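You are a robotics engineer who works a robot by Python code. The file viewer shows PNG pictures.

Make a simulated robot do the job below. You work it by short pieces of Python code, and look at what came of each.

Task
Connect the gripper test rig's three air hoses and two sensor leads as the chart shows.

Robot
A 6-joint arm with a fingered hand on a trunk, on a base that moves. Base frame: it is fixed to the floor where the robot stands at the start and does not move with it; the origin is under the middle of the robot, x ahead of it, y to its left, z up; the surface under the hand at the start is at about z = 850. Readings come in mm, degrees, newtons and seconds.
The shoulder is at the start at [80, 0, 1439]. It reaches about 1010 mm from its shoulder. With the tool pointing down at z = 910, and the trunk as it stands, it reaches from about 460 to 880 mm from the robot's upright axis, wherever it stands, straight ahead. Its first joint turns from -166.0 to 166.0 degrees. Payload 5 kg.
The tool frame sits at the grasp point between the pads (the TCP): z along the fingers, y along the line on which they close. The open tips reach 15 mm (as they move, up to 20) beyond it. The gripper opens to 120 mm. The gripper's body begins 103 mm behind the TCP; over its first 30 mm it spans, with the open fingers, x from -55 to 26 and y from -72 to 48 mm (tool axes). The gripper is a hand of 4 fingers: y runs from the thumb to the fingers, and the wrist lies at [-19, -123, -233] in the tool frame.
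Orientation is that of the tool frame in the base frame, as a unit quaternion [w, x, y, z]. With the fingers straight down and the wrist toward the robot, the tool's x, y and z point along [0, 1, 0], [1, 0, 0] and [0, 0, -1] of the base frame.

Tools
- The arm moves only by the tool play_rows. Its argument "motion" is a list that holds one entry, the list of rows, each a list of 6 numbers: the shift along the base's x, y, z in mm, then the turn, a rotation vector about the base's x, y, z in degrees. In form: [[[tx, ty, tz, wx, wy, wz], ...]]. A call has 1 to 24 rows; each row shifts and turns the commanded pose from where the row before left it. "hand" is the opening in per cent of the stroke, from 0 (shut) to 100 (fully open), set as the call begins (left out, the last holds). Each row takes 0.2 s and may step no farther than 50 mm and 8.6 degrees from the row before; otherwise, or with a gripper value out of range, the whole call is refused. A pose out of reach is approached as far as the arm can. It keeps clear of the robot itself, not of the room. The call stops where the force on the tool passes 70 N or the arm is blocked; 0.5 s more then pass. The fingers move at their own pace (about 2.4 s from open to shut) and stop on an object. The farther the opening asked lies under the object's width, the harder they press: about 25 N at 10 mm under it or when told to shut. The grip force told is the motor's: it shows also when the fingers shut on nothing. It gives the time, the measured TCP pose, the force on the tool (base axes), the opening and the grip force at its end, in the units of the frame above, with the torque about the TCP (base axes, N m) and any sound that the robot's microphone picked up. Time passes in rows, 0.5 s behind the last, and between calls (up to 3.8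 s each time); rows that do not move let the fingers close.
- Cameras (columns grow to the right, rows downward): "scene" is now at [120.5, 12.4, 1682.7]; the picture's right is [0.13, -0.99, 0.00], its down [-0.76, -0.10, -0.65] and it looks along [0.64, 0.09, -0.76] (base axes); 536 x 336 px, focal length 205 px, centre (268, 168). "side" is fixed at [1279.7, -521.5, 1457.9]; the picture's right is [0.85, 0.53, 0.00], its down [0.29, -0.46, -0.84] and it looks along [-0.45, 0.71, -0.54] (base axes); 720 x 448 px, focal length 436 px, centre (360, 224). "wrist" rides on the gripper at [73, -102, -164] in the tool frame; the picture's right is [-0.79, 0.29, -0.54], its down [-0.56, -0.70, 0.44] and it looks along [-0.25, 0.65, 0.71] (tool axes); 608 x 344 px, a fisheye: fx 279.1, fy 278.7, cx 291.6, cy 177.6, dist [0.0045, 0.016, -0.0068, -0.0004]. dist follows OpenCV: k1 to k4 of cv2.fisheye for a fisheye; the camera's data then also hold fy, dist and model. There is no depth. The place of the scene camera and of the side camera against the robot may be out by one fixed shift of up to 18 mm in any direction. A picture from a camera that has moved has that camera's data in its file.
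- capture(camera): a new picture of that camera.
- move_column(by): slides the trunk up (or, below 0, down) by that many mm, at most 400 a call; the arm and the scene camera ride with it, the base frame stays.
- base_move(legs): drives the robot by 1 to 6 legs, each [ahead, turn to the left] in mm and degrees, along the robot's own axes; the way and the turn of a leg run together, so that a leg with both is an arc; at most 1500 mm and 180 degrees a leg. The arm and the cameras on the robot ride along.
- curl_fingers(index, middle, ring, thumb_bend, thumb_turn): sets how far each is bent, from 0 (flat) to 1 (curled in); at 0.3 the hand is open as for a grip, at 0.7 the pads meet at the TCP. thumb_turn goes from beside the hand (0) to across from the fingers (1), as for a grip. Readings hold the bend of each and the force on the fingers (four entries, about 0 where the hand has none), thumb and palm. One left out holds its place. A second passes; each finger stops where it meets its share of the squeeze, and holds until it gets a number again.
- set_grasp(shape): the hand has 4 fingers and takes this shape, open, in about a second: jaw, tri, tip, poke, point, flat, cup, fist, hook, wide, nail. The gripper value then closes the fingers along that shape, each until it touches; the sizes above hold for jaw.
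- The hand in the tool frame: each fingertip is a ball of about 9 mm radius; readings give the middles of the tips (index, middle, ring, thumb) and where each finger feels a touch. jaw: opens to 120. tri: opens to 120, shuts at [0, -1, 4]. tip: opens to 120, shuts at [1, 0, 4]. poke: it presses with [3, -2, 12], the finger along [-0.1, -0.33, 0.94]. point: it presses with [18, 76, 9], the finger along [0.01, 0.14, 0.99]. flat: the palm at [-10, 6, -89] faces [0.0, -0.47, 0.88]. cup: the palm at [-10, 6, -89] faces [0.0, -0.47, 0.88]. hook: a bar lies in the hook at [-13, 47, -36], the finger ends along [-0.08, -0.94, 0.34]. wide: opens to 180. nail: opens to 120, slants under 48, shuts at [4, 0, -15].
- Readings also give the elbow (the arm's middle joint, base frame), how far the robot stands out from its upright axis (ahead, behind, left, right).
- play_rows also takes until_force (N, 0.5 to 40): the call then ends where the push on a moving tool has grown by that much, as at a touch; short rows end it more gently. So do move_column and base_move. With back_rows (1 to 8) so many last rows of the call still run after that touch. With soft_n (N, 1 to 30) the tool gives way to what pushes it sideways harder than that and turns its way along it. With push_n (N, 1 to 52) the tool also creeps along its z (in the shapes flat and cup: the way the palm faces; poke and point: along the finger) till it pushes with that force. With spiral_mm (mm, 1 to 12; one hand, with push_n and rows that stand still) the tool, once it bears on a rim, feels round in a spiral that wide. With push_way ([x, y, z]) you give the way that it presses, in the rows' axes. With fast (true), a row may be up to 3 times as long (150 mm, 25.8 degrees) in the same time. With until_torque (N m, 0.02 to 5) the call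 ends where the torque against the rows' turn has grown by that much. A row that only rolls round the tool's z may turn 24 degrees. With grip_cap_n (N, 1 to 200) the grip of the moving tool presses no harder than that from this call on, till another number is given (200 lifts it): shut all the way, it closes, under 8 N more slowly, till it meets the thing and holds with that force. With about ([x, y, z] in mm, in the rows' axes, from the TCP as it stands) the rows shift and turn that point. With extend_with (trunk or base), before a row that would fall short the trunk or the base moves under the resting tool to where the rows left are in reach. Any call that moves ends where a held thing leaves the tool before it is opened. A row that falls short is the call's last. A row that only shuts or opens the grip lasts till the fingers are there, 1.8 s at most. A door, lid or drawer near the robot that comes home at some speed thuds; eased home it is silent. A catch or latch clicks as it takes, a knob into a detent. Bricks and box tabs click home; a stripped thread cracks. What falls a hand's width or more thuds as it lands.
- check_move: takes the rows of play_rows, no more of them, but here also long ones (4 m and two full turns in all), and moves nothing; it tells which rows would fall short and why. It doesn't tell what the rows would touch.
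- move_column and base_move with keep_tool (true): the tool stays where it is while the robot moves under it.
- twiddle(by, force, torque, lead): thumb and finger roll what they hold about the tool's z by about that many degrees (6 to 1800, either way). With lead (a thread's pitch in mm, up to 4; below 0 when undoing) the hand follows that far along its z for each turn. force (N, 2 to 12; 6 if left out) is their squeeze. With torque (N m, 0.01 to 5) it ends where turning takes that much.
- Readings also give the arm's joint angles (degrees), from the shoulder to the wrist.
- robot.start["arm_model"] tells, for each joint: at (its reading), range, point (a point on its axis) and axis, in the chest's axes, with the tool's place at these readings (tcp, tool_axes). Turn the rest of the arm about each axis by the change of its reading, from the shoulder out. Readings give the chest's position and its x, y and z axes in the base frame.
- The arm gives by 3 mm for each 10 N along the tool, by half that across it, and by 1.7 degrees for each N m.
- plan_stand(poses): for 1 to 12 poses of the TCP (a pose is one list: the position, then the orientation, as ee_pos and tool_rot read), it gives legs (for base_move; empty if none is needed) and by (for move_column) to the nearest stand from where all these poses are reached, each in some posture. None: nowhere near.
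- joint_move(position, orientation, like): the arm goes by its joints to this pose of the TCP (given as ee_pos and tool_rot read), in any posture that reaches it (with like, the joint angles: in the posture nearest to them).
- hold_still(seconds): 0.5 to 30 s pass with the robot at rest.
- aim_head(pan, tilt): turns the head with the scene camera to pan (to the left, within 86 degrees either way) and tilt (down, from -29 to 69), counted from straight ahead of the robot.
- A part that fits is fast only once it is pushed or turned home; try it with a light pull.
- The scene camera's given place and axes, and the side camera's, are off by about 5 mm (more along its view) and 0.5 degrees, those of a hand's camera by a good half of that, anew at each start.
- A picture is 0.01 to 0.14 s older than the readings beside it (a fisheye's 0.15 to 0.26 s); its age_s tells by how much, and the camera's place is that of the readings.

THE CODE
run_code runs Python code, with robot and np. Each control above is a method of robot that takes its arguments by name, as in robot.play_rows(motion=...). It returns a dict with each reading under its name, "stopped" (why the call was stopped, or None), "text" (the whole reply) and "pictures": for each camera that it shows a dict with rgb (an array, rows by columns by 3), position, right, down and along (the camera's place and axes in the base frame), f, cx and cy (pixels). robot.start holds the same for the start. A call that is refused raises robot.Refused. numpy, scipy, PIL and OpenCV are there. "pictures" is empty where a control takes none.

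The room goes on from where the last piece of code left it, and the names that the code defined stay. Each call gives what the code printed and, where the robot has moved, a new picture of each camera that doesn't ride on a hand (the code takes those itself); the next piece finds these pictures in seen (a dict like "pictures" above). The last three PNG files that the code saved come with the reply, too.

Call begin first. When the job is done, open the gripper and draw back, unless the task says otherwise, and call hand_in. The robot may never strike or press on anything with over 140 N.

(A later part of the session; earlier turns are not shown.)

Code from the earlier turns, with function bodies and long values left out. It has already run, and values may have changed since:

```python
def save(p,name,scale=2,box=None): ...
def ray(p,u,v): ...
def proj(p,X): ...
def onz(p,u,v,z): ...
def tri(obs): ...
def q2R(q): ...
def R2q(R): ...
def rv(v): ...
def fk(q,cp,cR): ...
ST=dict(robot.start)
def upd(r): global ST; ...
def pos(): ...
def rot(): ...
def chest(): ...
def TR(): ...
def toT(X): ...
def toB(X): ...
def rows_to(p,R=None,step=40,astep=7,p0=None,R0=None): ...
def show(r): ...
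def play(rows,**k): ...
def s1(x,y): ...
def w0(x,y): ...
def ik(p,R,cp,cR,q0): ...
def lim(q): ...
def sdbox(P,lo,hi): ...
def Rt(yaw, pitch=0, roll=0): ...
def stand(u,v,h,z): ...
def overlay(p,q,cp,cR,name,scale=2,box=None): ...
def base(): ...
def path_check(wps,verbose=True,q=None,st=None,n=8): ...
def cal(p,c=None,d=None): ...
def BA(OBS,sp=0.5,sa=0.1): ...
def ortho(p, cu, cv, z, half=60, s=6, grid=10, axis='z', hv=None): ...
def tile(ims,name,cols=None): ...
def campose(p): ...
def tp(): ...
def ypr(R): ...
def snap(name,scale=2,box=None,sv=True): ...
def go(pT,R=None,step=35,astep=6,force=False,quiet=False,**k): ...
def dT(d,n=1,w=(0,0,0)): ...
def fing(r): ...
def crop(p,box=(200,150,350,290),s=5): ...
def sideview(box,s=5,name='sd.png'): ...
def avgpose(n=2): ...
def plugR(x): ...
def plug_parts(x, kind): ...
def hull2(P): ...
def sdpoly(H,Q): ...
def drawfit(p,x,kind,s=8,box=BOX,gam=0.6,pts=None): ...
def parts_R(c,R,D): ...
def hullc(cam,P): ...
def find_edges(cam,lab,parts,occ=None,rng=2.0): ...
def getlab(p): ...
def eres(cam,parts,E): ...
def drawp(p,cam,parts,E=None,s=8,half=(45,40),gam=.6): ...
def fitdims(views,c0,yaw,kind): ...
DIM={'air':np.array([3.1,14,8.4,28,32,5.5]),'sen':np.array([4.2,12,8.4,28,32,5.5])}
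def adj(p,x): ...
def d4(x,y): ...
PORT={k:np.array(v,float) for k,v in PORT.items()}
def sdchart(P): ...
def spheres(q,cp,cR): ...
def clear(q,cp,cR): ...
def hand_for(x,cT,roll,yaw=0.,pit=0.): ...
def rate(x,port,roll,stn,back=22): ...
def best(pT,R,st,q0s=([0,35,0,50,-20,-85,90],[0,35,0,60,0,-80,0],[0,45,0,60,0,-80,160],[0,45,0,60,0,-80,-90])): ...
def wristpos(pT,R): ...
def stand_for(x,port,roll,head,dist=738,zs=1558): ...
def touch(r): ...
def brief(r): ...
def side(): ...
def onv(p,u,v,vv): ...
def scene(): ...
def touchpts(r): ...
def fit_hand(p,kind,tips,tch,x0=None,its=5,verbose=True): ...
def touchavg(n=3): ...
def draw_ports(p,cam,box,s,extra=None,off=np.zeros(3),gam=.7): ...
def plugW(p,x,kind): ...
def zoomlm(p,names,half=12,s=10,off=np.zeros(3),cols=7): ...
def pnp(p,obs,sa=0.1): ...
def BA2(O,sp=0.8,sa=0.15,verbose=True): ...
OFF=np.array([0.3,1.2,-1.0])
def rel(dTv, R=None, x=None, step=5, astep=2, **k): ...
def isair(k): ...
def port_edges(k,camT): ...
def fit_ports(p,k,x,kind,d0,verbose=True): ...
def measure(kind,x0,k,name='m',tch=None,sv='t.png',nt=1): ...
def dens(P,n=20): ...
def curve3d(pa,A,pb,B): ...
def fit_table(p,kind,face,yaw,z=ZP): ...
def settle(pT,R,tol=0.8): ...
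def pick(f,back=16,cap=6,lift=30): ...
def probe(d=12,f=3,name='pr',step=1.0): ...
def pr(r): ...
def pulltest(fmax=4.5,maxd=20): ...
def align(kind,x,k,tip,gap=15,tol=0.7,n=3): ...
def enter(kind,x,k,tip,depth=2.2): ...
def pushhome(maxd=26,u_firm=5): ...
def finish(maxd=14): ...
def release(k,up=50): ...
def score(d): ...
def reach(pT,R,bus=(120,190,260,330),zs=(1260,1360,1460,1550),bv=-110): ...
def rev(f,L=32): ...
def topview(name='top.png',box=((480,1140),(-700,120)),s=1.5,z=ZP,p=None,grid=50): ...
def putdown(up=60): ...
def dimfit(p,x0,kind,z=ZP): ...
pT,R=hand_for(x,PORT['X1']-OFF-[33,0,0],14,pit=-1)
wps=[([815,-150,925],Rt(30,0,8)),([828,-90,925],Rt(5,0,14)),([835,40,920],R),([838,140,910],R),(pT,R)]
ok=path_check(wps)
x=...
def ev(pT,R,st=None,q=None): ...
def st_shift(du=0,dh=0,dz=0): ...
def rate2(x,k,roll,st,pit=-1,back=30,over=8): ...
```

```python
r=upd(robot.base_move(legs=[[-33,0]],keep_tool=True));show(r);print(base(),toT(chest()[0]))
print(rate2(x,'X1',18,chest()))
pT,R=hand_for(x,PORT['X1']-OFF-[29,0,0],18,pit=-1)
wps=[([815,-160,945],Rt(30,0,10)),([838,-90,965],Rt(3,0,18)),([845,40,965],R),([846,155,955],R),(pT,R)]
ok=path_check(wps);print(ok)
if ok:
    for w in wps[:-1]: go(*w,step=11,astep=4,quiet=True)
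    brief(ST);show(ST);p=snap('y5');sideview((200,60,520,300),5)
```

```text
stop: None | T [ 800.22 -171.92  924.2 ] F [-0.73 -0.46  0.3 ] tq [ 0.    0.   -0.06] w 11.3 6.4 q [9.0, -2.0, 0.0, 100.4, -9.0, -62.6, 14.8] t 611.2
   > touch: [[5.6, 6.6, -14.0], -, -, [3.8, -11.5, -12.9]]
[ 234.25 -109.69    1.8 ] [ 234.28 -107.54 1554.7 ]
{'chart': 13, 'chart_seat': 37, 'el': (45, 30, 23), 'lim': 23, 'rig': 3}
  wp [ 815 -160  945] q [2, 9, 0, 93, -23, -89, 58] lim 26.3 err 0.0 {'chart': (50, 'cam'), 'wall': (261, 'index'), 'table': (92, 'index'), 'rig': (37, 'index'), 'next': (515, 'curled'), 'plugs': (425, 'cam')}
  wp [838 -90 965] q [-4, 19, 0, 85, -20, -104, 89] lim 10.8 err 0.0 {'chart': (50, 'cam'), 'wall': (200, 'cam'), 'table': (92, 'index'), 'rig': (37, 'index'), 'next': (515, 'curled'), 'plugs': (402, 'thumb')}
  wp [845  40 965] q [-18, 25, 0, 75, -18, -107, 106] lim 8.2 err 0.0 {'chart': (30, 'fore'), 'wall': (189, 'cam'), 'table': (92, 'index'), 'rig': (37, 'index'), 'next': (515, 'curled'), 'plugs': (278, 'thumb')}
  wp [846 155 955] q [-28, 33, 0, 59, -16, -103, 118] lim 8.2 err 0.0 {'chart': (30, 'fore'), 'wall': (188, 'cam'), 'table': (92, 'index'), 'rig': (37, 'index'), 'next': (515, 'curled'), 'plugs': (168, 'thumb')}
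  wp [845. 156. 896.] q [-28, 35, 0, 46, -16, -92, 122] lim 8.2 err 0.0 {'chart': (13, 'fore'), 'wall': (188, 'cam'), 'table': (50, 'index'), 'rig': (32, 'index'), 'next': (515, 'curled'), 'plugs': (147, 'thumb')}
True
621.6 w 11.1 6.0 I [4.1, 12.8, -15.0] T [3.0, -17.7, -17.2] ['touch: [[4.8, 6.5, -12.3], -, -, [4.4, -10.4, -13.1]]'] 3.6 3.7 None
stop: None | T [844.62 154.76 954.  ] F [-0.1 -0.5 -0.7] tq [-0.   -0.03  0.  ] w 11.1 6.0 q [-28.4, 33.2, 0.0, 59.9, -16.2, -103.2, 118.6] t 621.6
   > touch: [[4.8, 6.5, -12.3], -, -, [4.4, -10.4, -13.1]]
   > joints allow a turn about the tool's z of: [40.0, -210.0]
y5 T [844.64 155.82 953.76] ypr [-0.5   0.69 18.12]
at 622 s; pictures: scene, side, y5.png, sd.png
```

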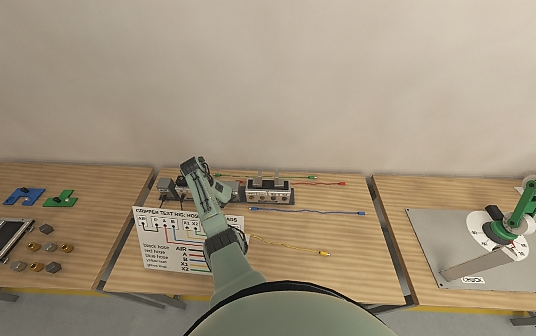

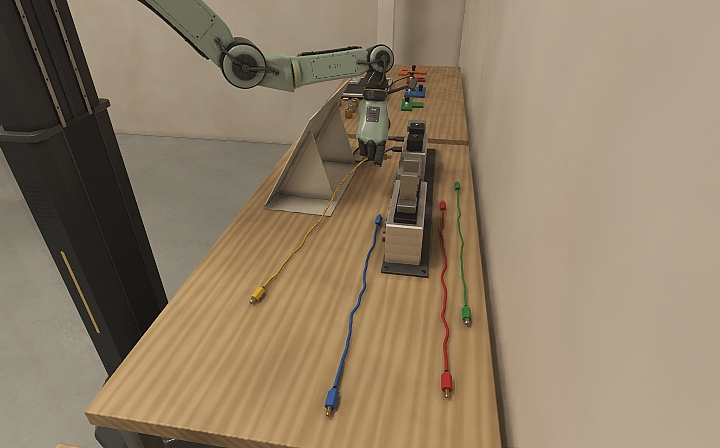

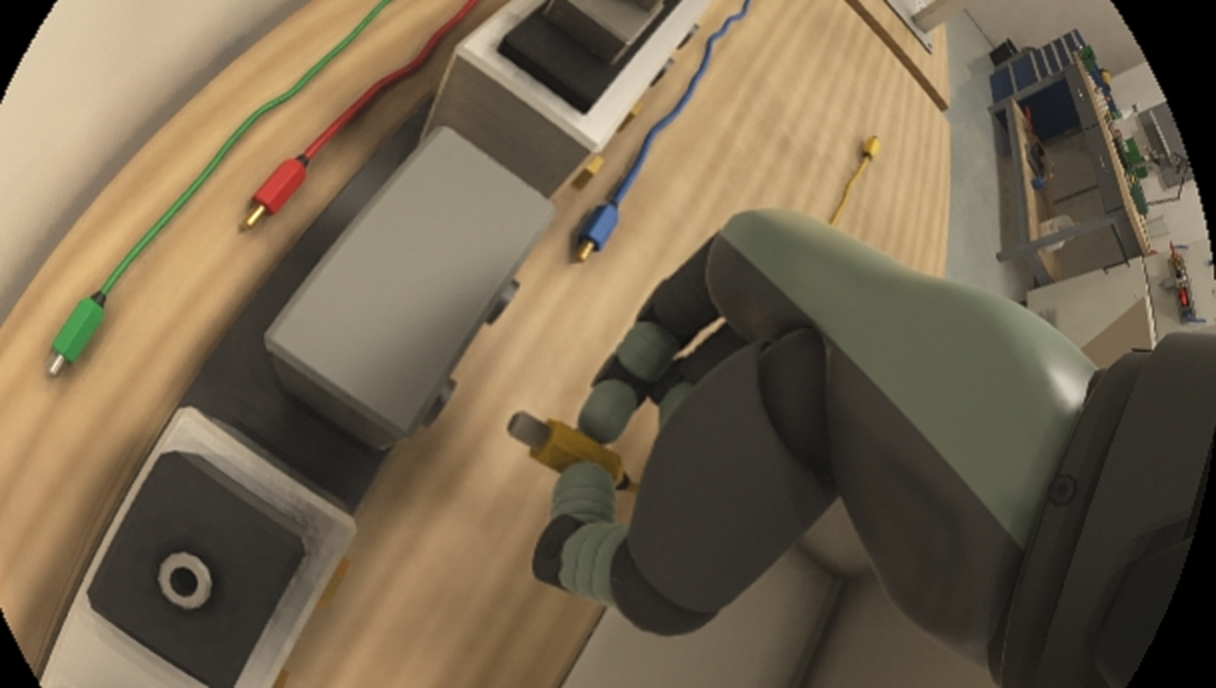

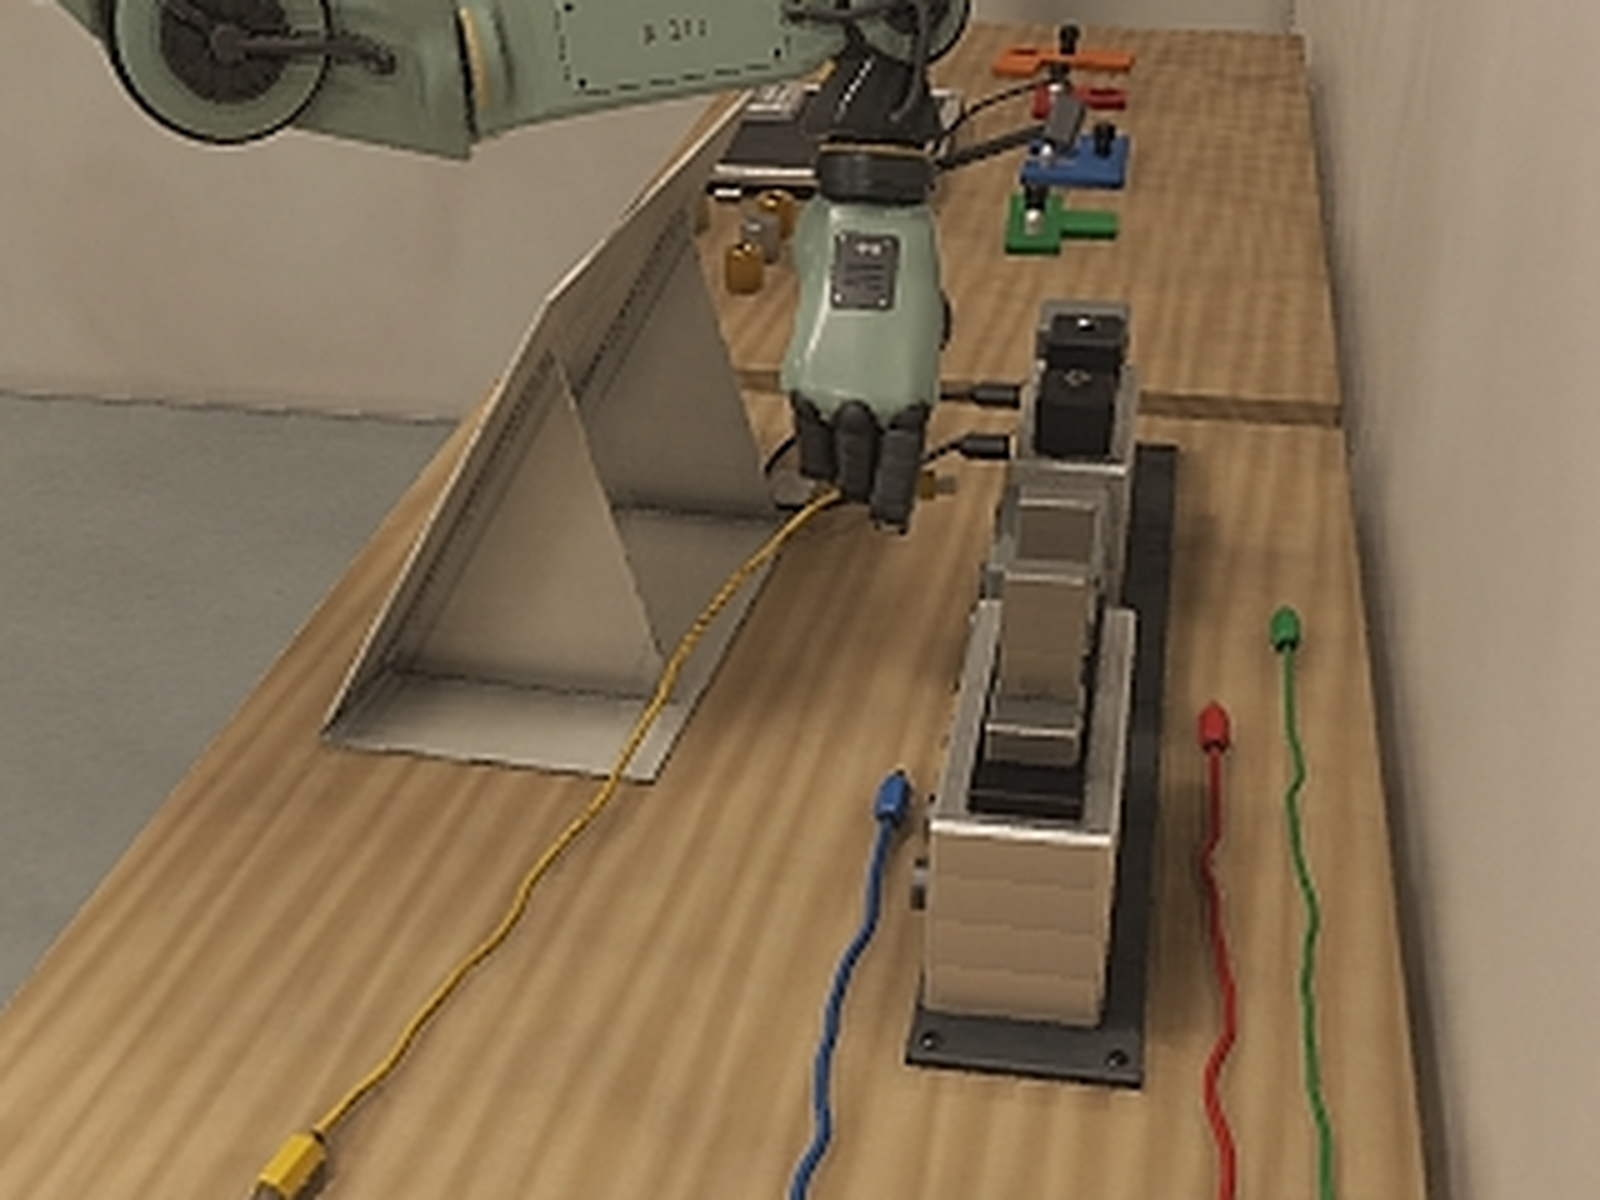

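```python
go(pT,R,step=6,until_force=6)
x,c,a,tip=measure('sen',x,'X1','mX1',nt=2)
sideview((200,40,520,240),5)
```

```text
stop: None | T [847.26 154.1  897.3 ] F [-0.11 -0.28  0.3 ] tq [ 0.01 -0.    0.  ] w 10.2 6.4 q [-28.2, 35.6, 0.0, 45.9, -15.8, -92.0, 121.6] t 625.1
   > touch: [[2.5, 5.1, -9.1], -, -, [3.9, -9.9, -12.2]]
   > joints allow a turn about the tool's z of: [20.0, -190.0]
mX1 T [846.73 156.01 895.57] ypr [ 0.    0.77 17.61]
  fit 58.1 [23.1  -4.35 -9.61 -4.21  2.3   2.56]
  fit 55.4 [ 20.71   1.92  -0.61  15.17 -24.35 -15.58]
  fit 52.0 [ 20.9   -6.86 -13.87 -12.78  15.45   0.25]
  tip [ 35.06  -5.23 -10.09] touch mid [  3.4   -2.83 -10.4 ]
  port reg d [ 0.34 -0.47 -0.65] prior [ 0.28  0.2  -0.39] n 51
axis yaw,pitch-up [3.55 2.74] TIP-PORT [-15.15   1.87  -3.2 ]
at 627 s; pictures: scene, side, t.png, sd.png
```

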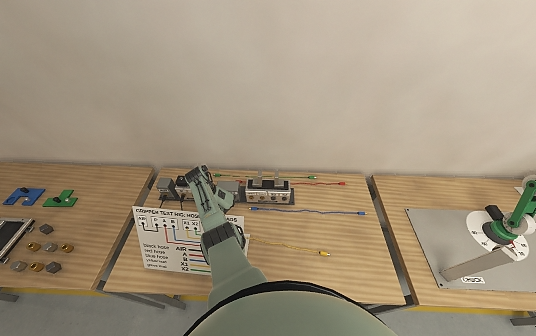

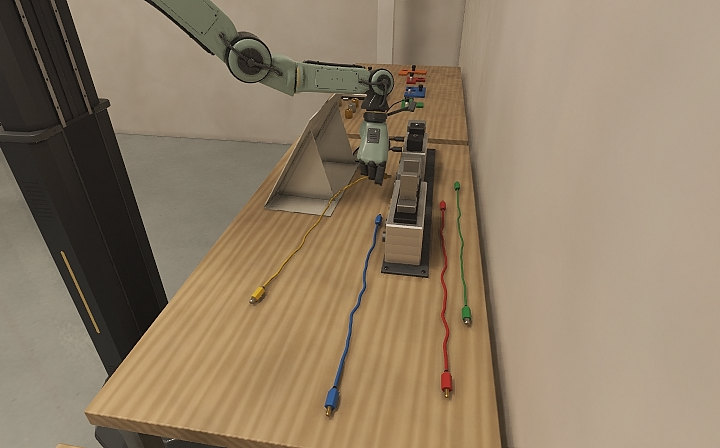

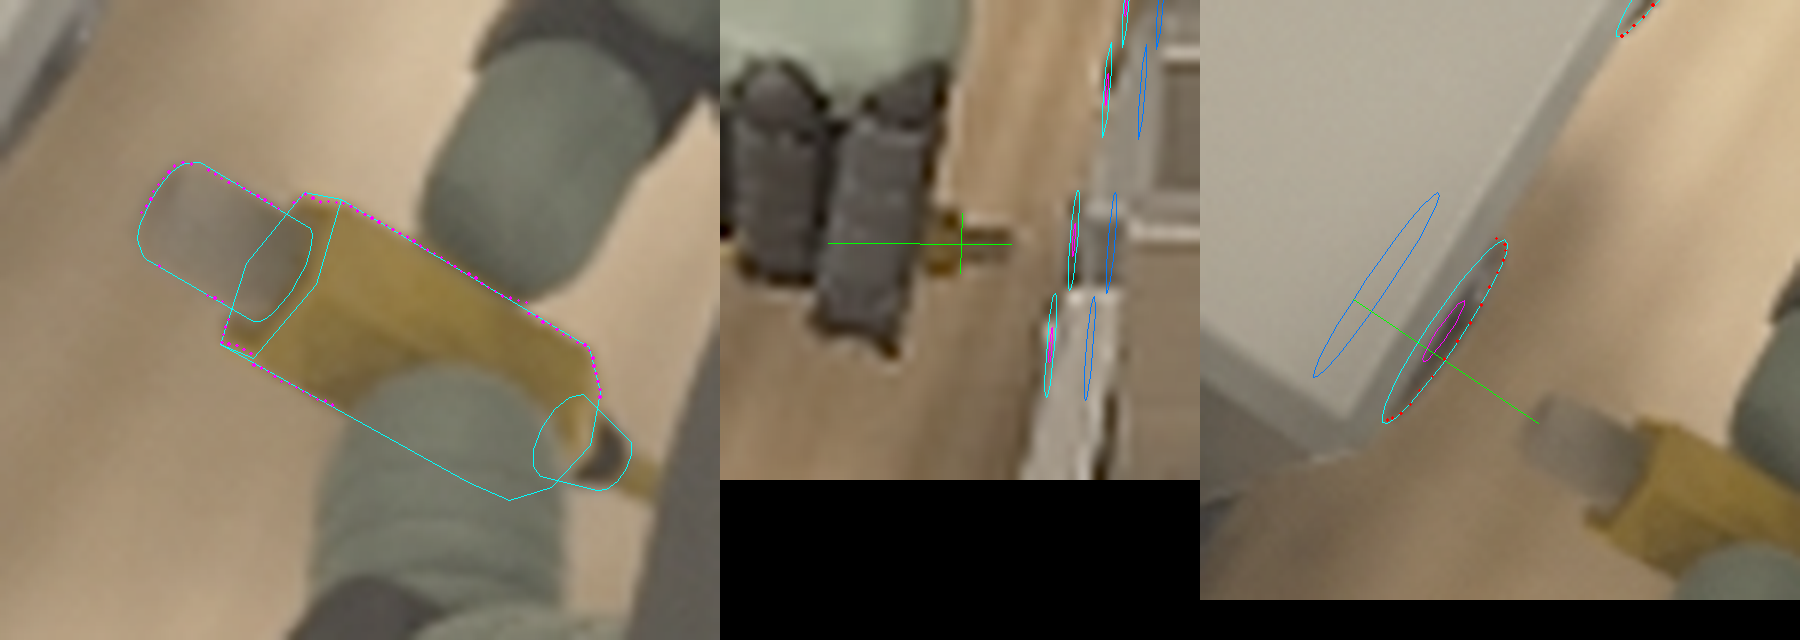

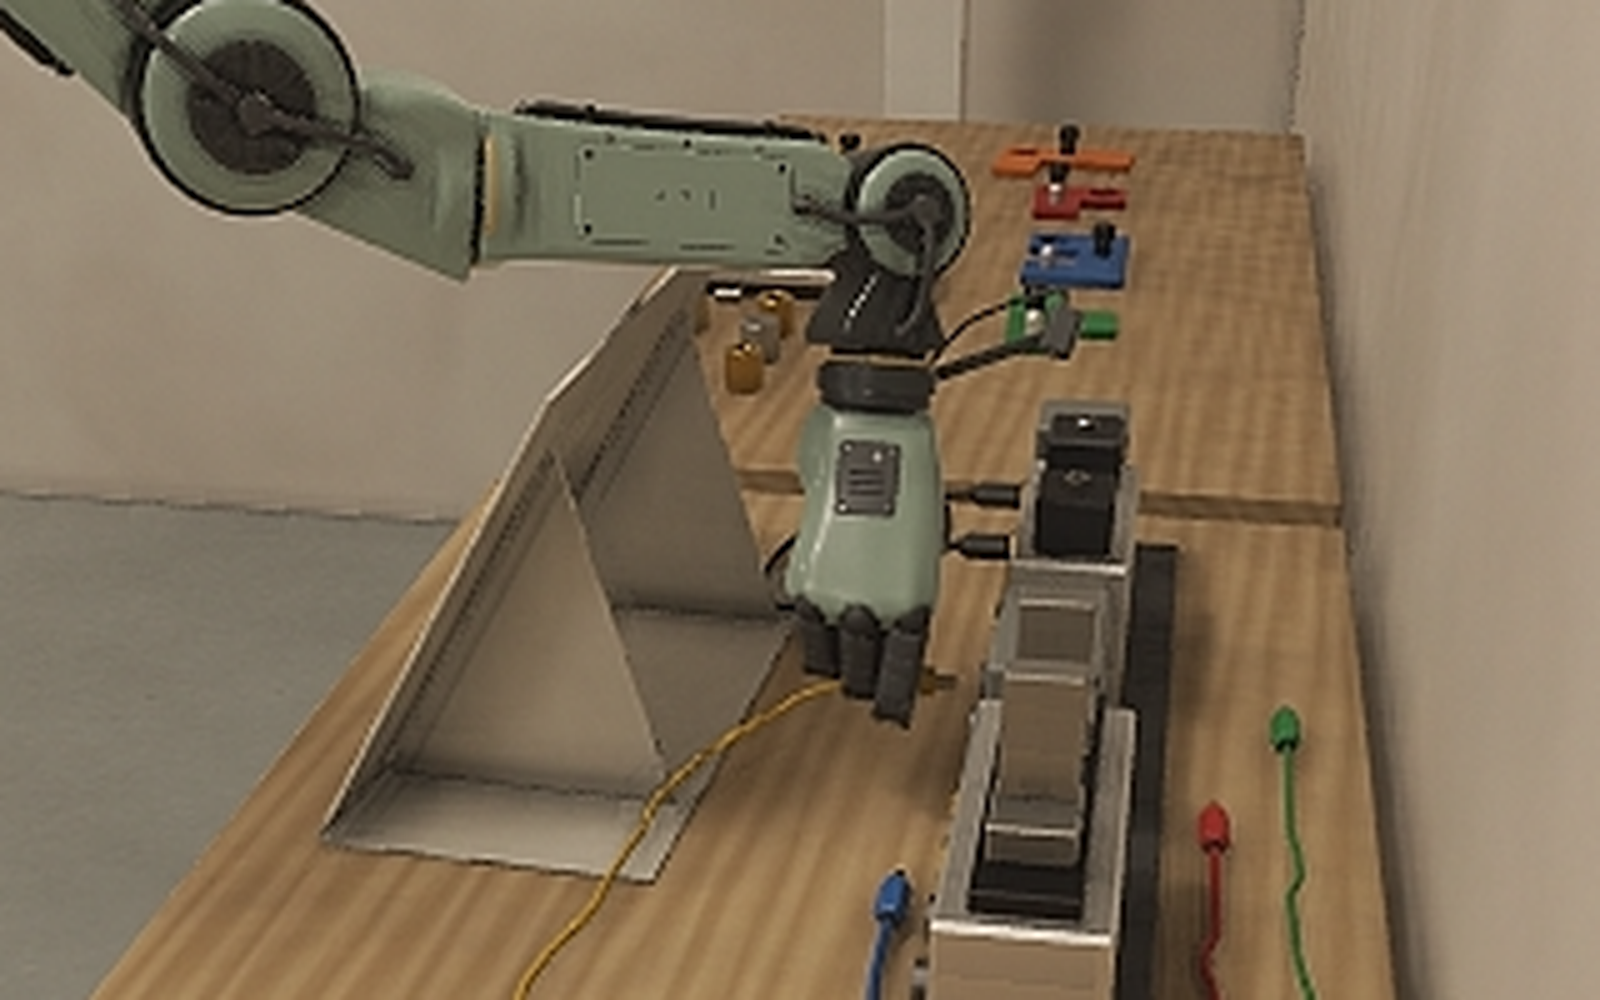

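```python
for i in range(2): brief(upd(robot.hold_still(seconds=0.5)))
p0,R0=tp()
r=rel(PORT['X1']-[12,0,0]-tip,TR()@rv([0,0,-3])@TR().T@R0,x,step=2);brief(r)
x,c,a,tip=measure('sen',x,'X1','mX1b',nt=1);brief(ST)
```

```text
627.2 w 9.3 5.7 I [5.9, 11.9, -14.6] T [4.3, -17.7, -16.1] ['touch: [[2.3, 5.3, -9.1], -, -, [4.5, -11.1, -12.3]]'] 4.5 3.9 None
627.7 w 9.3 6.3 I [5.9, 11.9, -14.6] T [4.3, -17.7, -16.1] ['touch: [[1.7, 3.4, -9.0], -, -, [3.8, -10.6, -12.3]]'] 4.4 3.9 None
628.8 w 9.3 5.6 I [5.9, 11.9, -14.6] T [4.3, -17.7, -16.1] ['touch: [[1.8, 5.3, -8.6], -, -, [4.1, -11.6, -13.0]]'] 4.4 4.1 None
mX1b T [849.64 155.22 901.66] ypr [-3.32  0.78 17.65]
  fit 57.8 [22.84 -5.2  -8.47 -4.72  1.22  2.75]
  fit 56.7 [22.86 -4.95 -8.06 -4.01  0.12  3.  ]
  fit 56.4 [22.99 -5.3  -9.07 -6.    2.37 -5.31]
  tip [34.79 -6.19 -8.72] touch mid [  3.    -3.2  -10.57]
  port reg d [ 1.21  0.65 -2.32] prior [ 0.73  0.24 -2.18] n 34
axis yaw,pitch-up [1.04 1.85] TIP-PORT [-11.49   1.5    0.19]
629.8 w 9.4 6.4 I [5.9, 11.9, -14.6] T [4.3, -17.7, -16.1] ['touch: [[2.0, 4.6, -9.0], -, -, [3.9, -11.2, -12.3]]'] 5.0 4.6 None
at 630 s; pictures: scene, side, t.png
```

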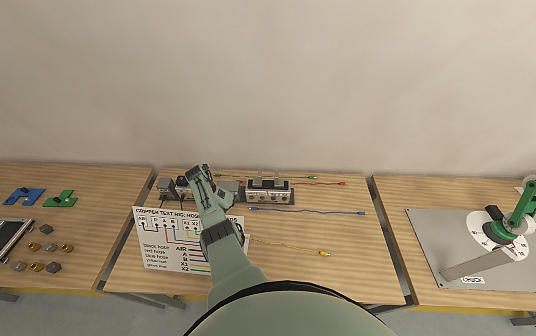

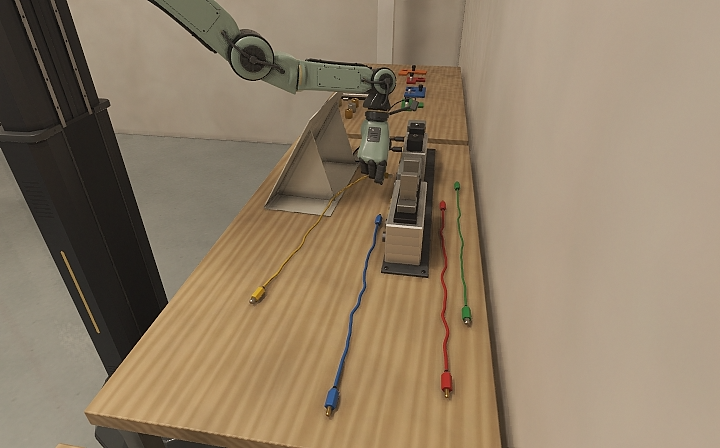

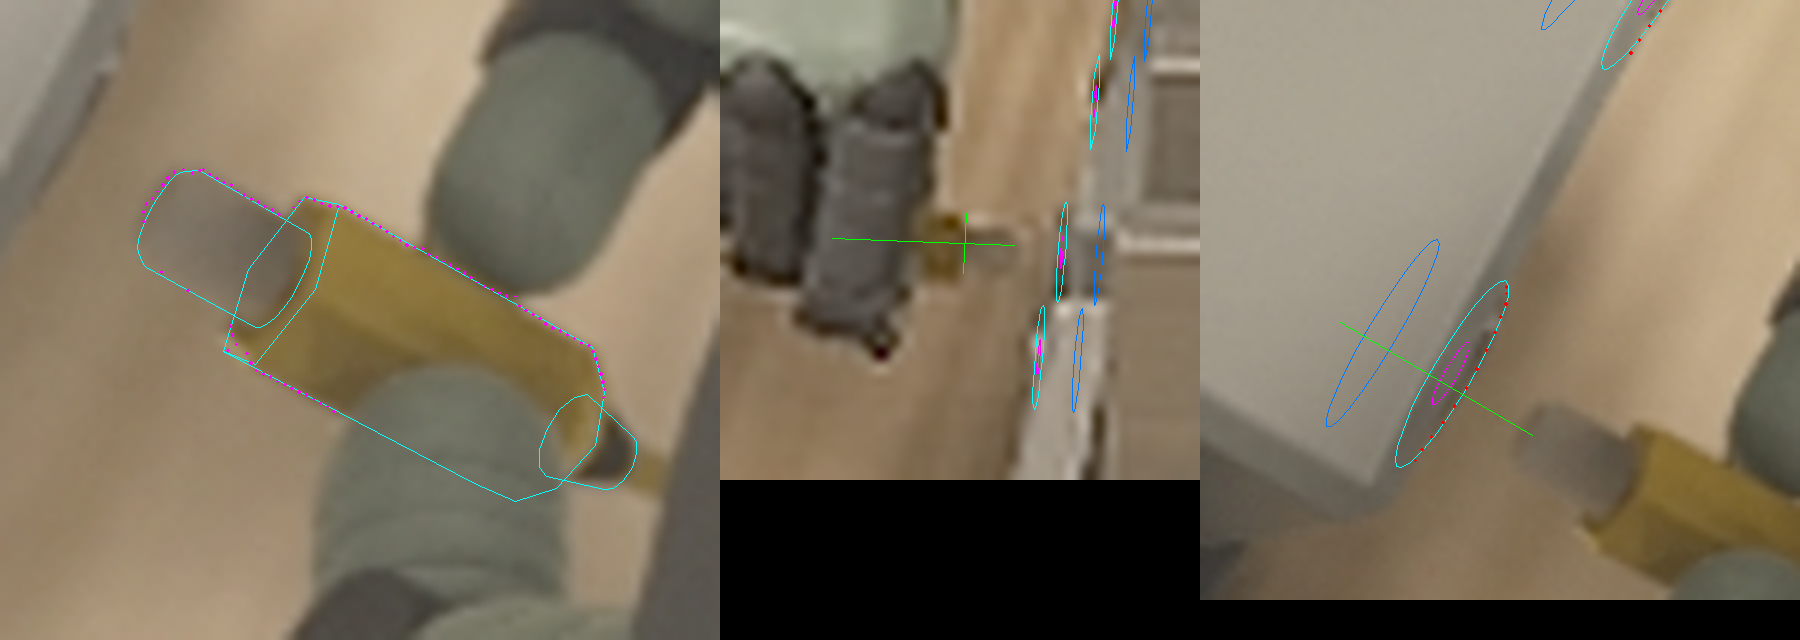

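```python
x,c,a,tip=enter('sen',x,'X1',tip-[0,0,0.7]);brief(ST)
```

```text
u 864.8 F [-0.95 -0.19 -0.65] w 9.4 6.3 ff [5.2, 0.1, 0.0, 0.0, 4.5, 0.0] ['touch: [[1.6, 5.5, -9.1], -, -, [4.3, -9.7, -11.8]]']
enX1 T [863.16 152.21 899.15] ypr [-3.24  0.71 17.67]
  fit 56.4 [22.05 -4.86 -8.71 -5.64  1.62  2.76]
  fit 56.3 [22.07 -4.87 -8.71 -5.62  1.62  2.86]
  fit 55.9 [22.33 -4.64 -8.78 -5.63  1.04 -6.04]
  tip [33.99 -6.04 -9.05] touch mid [  2.78  -2.77 -10.  ]
  few port edges
  port reg d [ 1.11  1.33 -0.72] prior [ 1.11  1.33 -0.72] n 0
axis yaw,pitch-up [1.86 2.57] TIP-PORT [ 1.09 -1.   -0.4 ]
pinch - port [-29.42  -1.99  -1.77]
633.4 w 9.4 5.4 I [5.9, 11.9, -14.6] T [3.2, -17.7, -16.1] ['touch: [[2.0, 5.6, -9.4], -, -, [3.6, -11.4, -11.0]]'] 5.1 4.4 None
at 633 s; pictures: scene, side, t2.png
```

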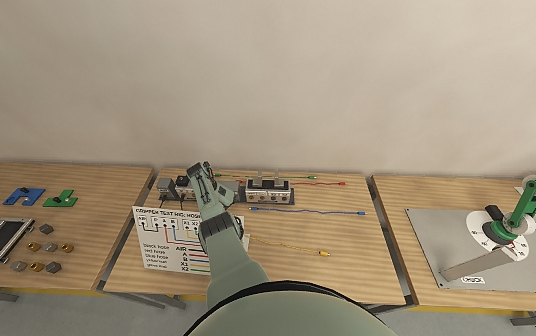

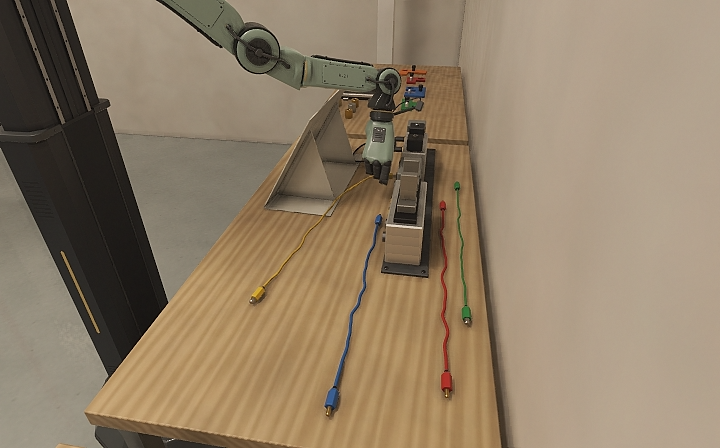

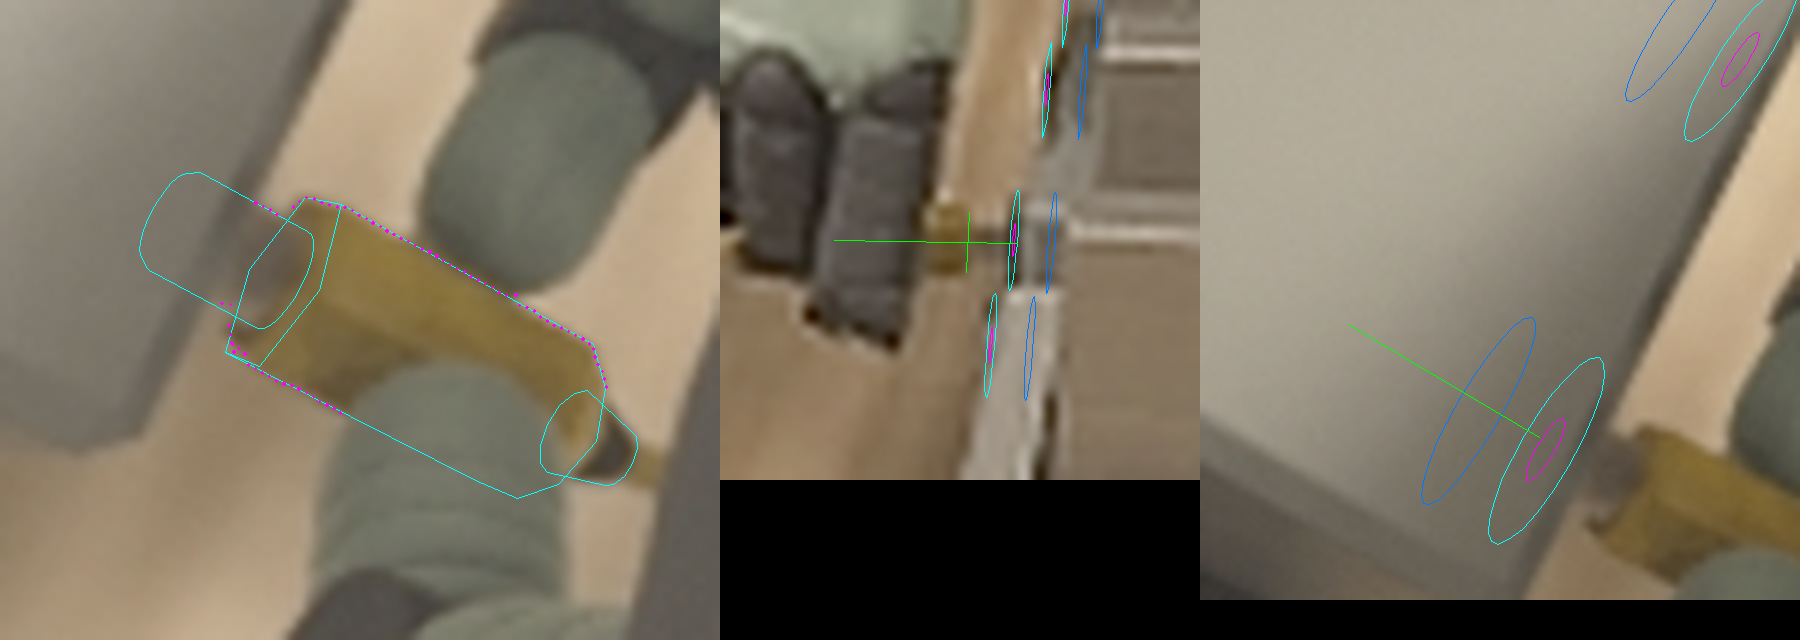

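```python
def feed(steps,d=1.5,fmax=6,cap=None,lat0=(0,0)):
    ims=[]
    for i in range(steps):
        k={} if cap is None else dict(grip_cap_n=cap)
        r=play(dT([d,*(lat0 if i==0 else (0,0))],2)+[[0]*6]*3,**k);m=pr(r)
        ims.append(crop(robot.capture(camera='wrist')['pictures']['wrist'],(220,170,320,270),4))
        if r['stopped'] or m[0]<-fmax or 'heard' in r['text']: break
    tile(ims,'t.png',4);return r
r=play(dT([0,1.2,1.2],2)+[[0]*6]*3,grip_cap_n=8);pr(r)
feed(3,fmax=5)
x,c,a,tip=measure('sen',x,'X1','mX1c',nt=1,sv='t2.png');brief(ST)
```

```text
u 863.4 F [-0.75 -0.16 -0.68] w 9.4 7.9 ff [5.7, 0.0, 0.1, 0.1, 5.8, 0.0] ['touch: [[1.6, 5.0, -9.2], -, -, [3.3, -11.3, -11.0]]']
u 864.6 F [-2.24 -0.22 -0.3 ] w 9.3 7.9 ff [6.0, 0.0, 0.1, 0.1, 5.5, 0.0] ['touch: [[1.7, 5.3, -8.8], -, -, [2.9, -10.4, -10.7]]']
u 865.0 F [-2.97 -0.73  0.07] w 9.3 8.0 ff [6.1, 0.1, 0.1, 0.1, 5.6, 0.0] ['touch: [[2.4, 4.7, -9.3], -, -, [1.6, -10.5, -11.8]]']
u 867.4 F [-4.24 -0.41  0.21] w 9.3 7.8 ff [6.3, 0.0, 0.0, 0.1, 5.7, 0.0] ['touch: [[2.2, 5.5, -9.3], -, -, [2.1, -9.8, -11.0]]']
mX1c T [865.6  153.45 901.83] ypr [-3.33  0.69 17.66]
  fit 53.6 [20.34 -4.31 -8.96 -6.3   2.22 -5.62]
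  fit 53.5 [20.34 -4.31 -8.97 -6.32  2.23 -5.58]
  fit 53.5 [20.35 -4.21 -8.8  -6.01  1.79 -5.69]
  tip [32.26 -5.62 -9.42] touch mid [ 2.33 -2.27 -9.8 ]
  few port edges
  port reg d [ 1.21  0.49 -0.96] prior [ 1.21  0.49 -0.96] n 0
axis yaw,pitch-up [2.21 3.37] TIP-PORT [ 1.87 -1.07  2.3 ]
638.8 w 9.3 7.7 I [4.9, 12.1, -14.6] T [3.3, -17.1, -17.2] ['touch: [[2.4, 5.1, -8.6], -, -, [2.4, -9.7, -11.1]]'] 6.4 5.8 None
at 639 s; pictures: scene, side, t.png, t2.png
```

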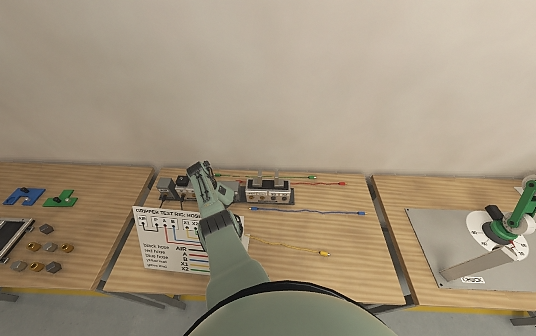

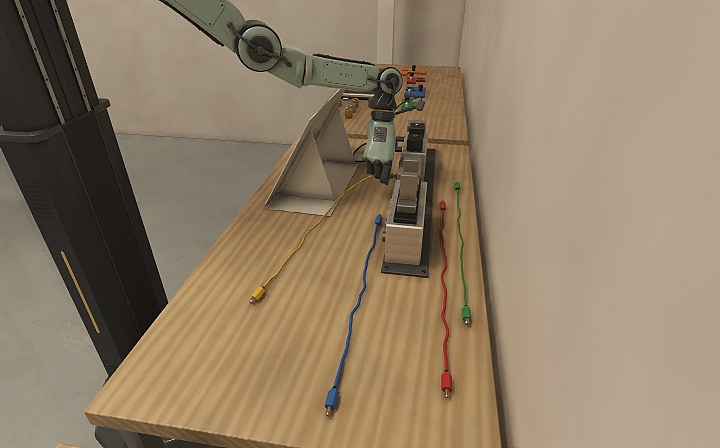

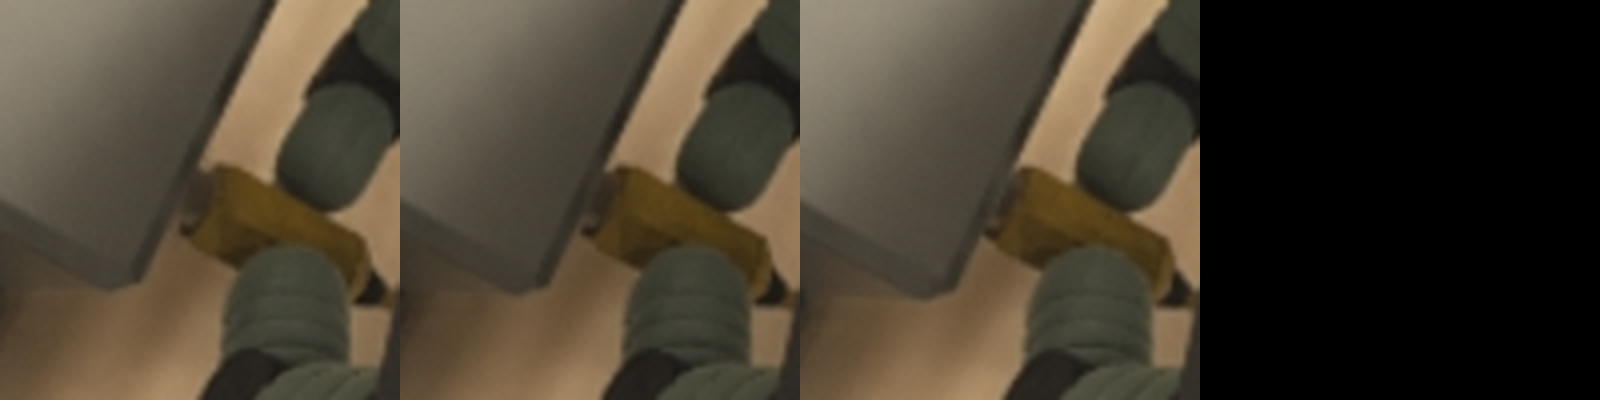

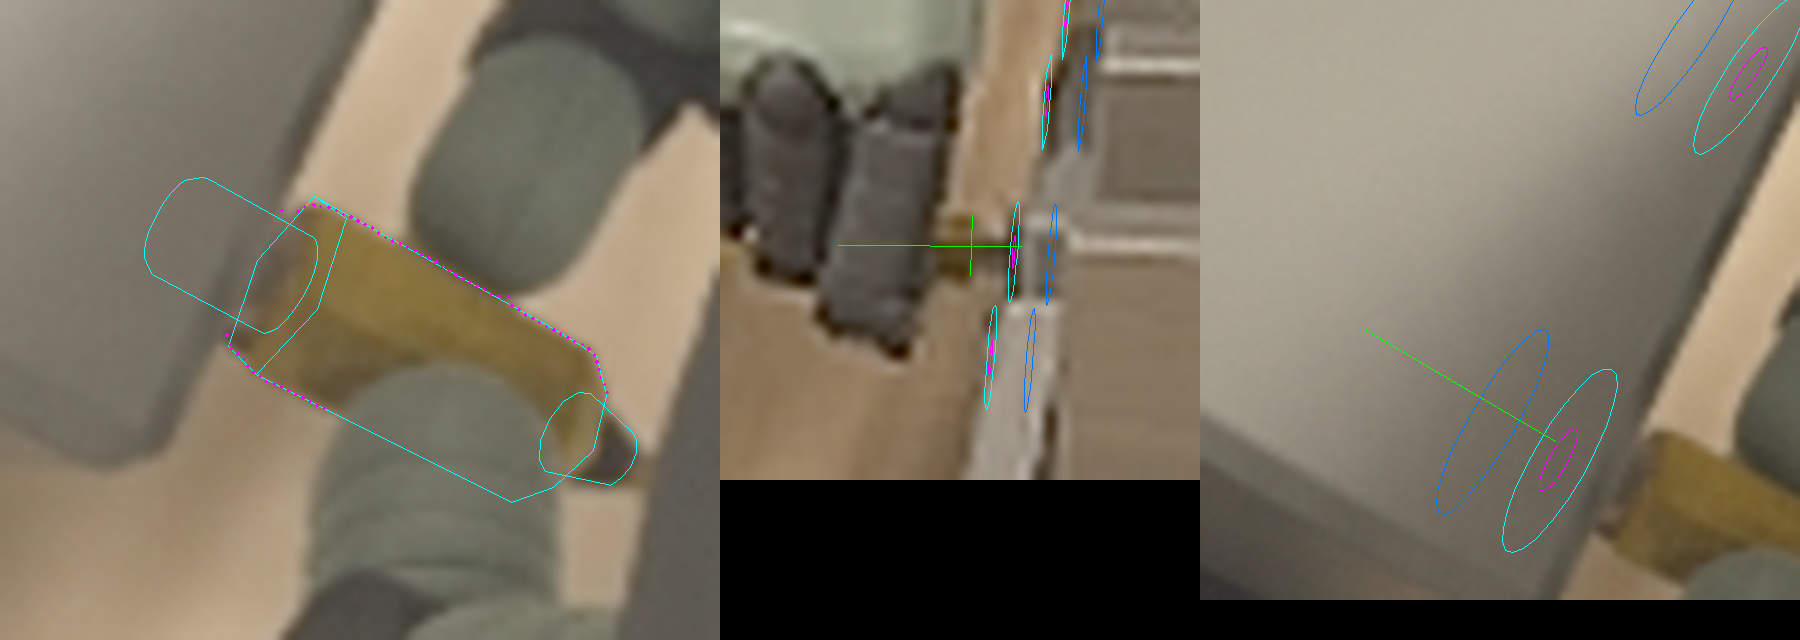

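```python
ims=[]
for d in ([0,0,-1.5],[0,1.5,0],[0,0,1.5],[0,0,1.5],[0,-1.5,0],[0,-1.5,0],[0,0,-1.5],[0,1.5,0]):
    r=play(dT(d,1)+[[0]*6]*3);print(d,end=' ');pr(r)
    ims.append(crop(robot.capture(camera='wrist')['pictures']['wrist'],(220,170,320,270),4))
tile(ims,'t.png',4)
x,c,a,tip=measure('sen',x,'X1','mX1d',nt=1,sv='t2.png');brief(ST)
```

```text
[0, 0, -1.5] u 865.7 F [-4.3  -0.51  1.18] w 9.3 7.4 ff [7.0, 0.0, 0.0, 0.1, 6.6, 0.1] ['touch: [[1.4, 4.9, -8.6], -, -, [1.9, -9.5, -11.3]]']
[0, 1.5, 0] u 868.9 F [-4.35 -0.7   0.34] w 9.4 8.5 ff [7.0, 0.0, 0.1, 0.1, 6.5, 0.1] ['touch: [[2.2, 5.1, -8.7], -, -, [0.8, -9.8, -10.1]]']
[0, 0, 1.5] u 867.5 F [-2.21 -0.45  0.34] w 9.4 8.5 ff [6.3, 0.0, 0.1, 0.0, 5.4, 0.0] ['touch: [[4.1, 5.4, -9.7], -, -, [1.0, -10.3, -9.9]]']
[0, 0, 1.5] u 867.6 F [-0.7  -0.96 -0.62] w 9.3 7.6 ff [6.3, 0.0, 0.0, 0.0, 5.2, 0.1] ['touch: [[2.9, 5.1, -9.2], -, -, [1.4, -10.3, -9.9]]']
[0, -1.5, 0] u 867.6 F [-2.77 -0.48 -1.16] w 8.2 7.6 ff [6.8, 0.0, 0.1, 0.0, 6.2, 0.1] ['touch: [[1.8, 5.4, -8.6], -, -, [0.3, -9.6, -10.9]]']
[0, -1.5, 0] u 868.9 F [-0.75  1.89 -0.04] w 8.1 7.9 ff [6.3, 0.1, 0.0, 0.1, 8.1, 0.1] ['touch: [[0.9, 5.2, -9.6], -, -, [5.1, -11.0, -10.1]]']
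[0, 0, -1.5] u 867.7 F [-0.77  2.08  1.19] w 8.1 7.8 ff [6.6, 0.0, 0.1, 0.0, 8.8, 0.0] ['touch: [[0.9, 4.9, -9.3], -, -, [4.8, -10.7, -10.2]]']
[0, 1.5, 0] u 867.9 F [-0.72 -0.21  0.14] w 8.1 8.1 ff [7.4, 0.0, 0.0, 0.1, 7.5, 0.1] ['touch: [[1.0, 4.8, -8.6], -, -, [2.6, -9.7, -10.4]]']
mX1d T [868.52 153.86 901.88] ypr [-3.25  0.74 17.67]
  fit 51.6 [19.75 -4.76 -8.68 -5.87  2.95  2.41]
  fit 51.0 [ 19.8   -1.49  -3.8    4.51 -13.61  -8.18]
  fit 50.3 [20.38 -4.75 -9.02 -5.9   2.27 -5.05]
  tip [31.68 -5.99 -9.3 ] touch mid [ 1.83 -2.88 -9.6 ]
  few port edges
  port reg d [ 0.02  0.44 -1.29] prior [ 0.02  0.44 -1.29] n 0
axis yaw,pitch-up [1.67 3.89] TIP-PORT [ 3.06 -0.24  2.01]
647.0 w 8.1 8.8 I [4.7, 11.1, -15.3] T [2.7, -17.1, -15.3] ['touch: [[1.7, 4.8, -9.1], -, -, [1.5, -10.2, -10.3]]'] 7.5 7.4 None
at 647 s; pictures: scene, side, t.png, t2.png
```

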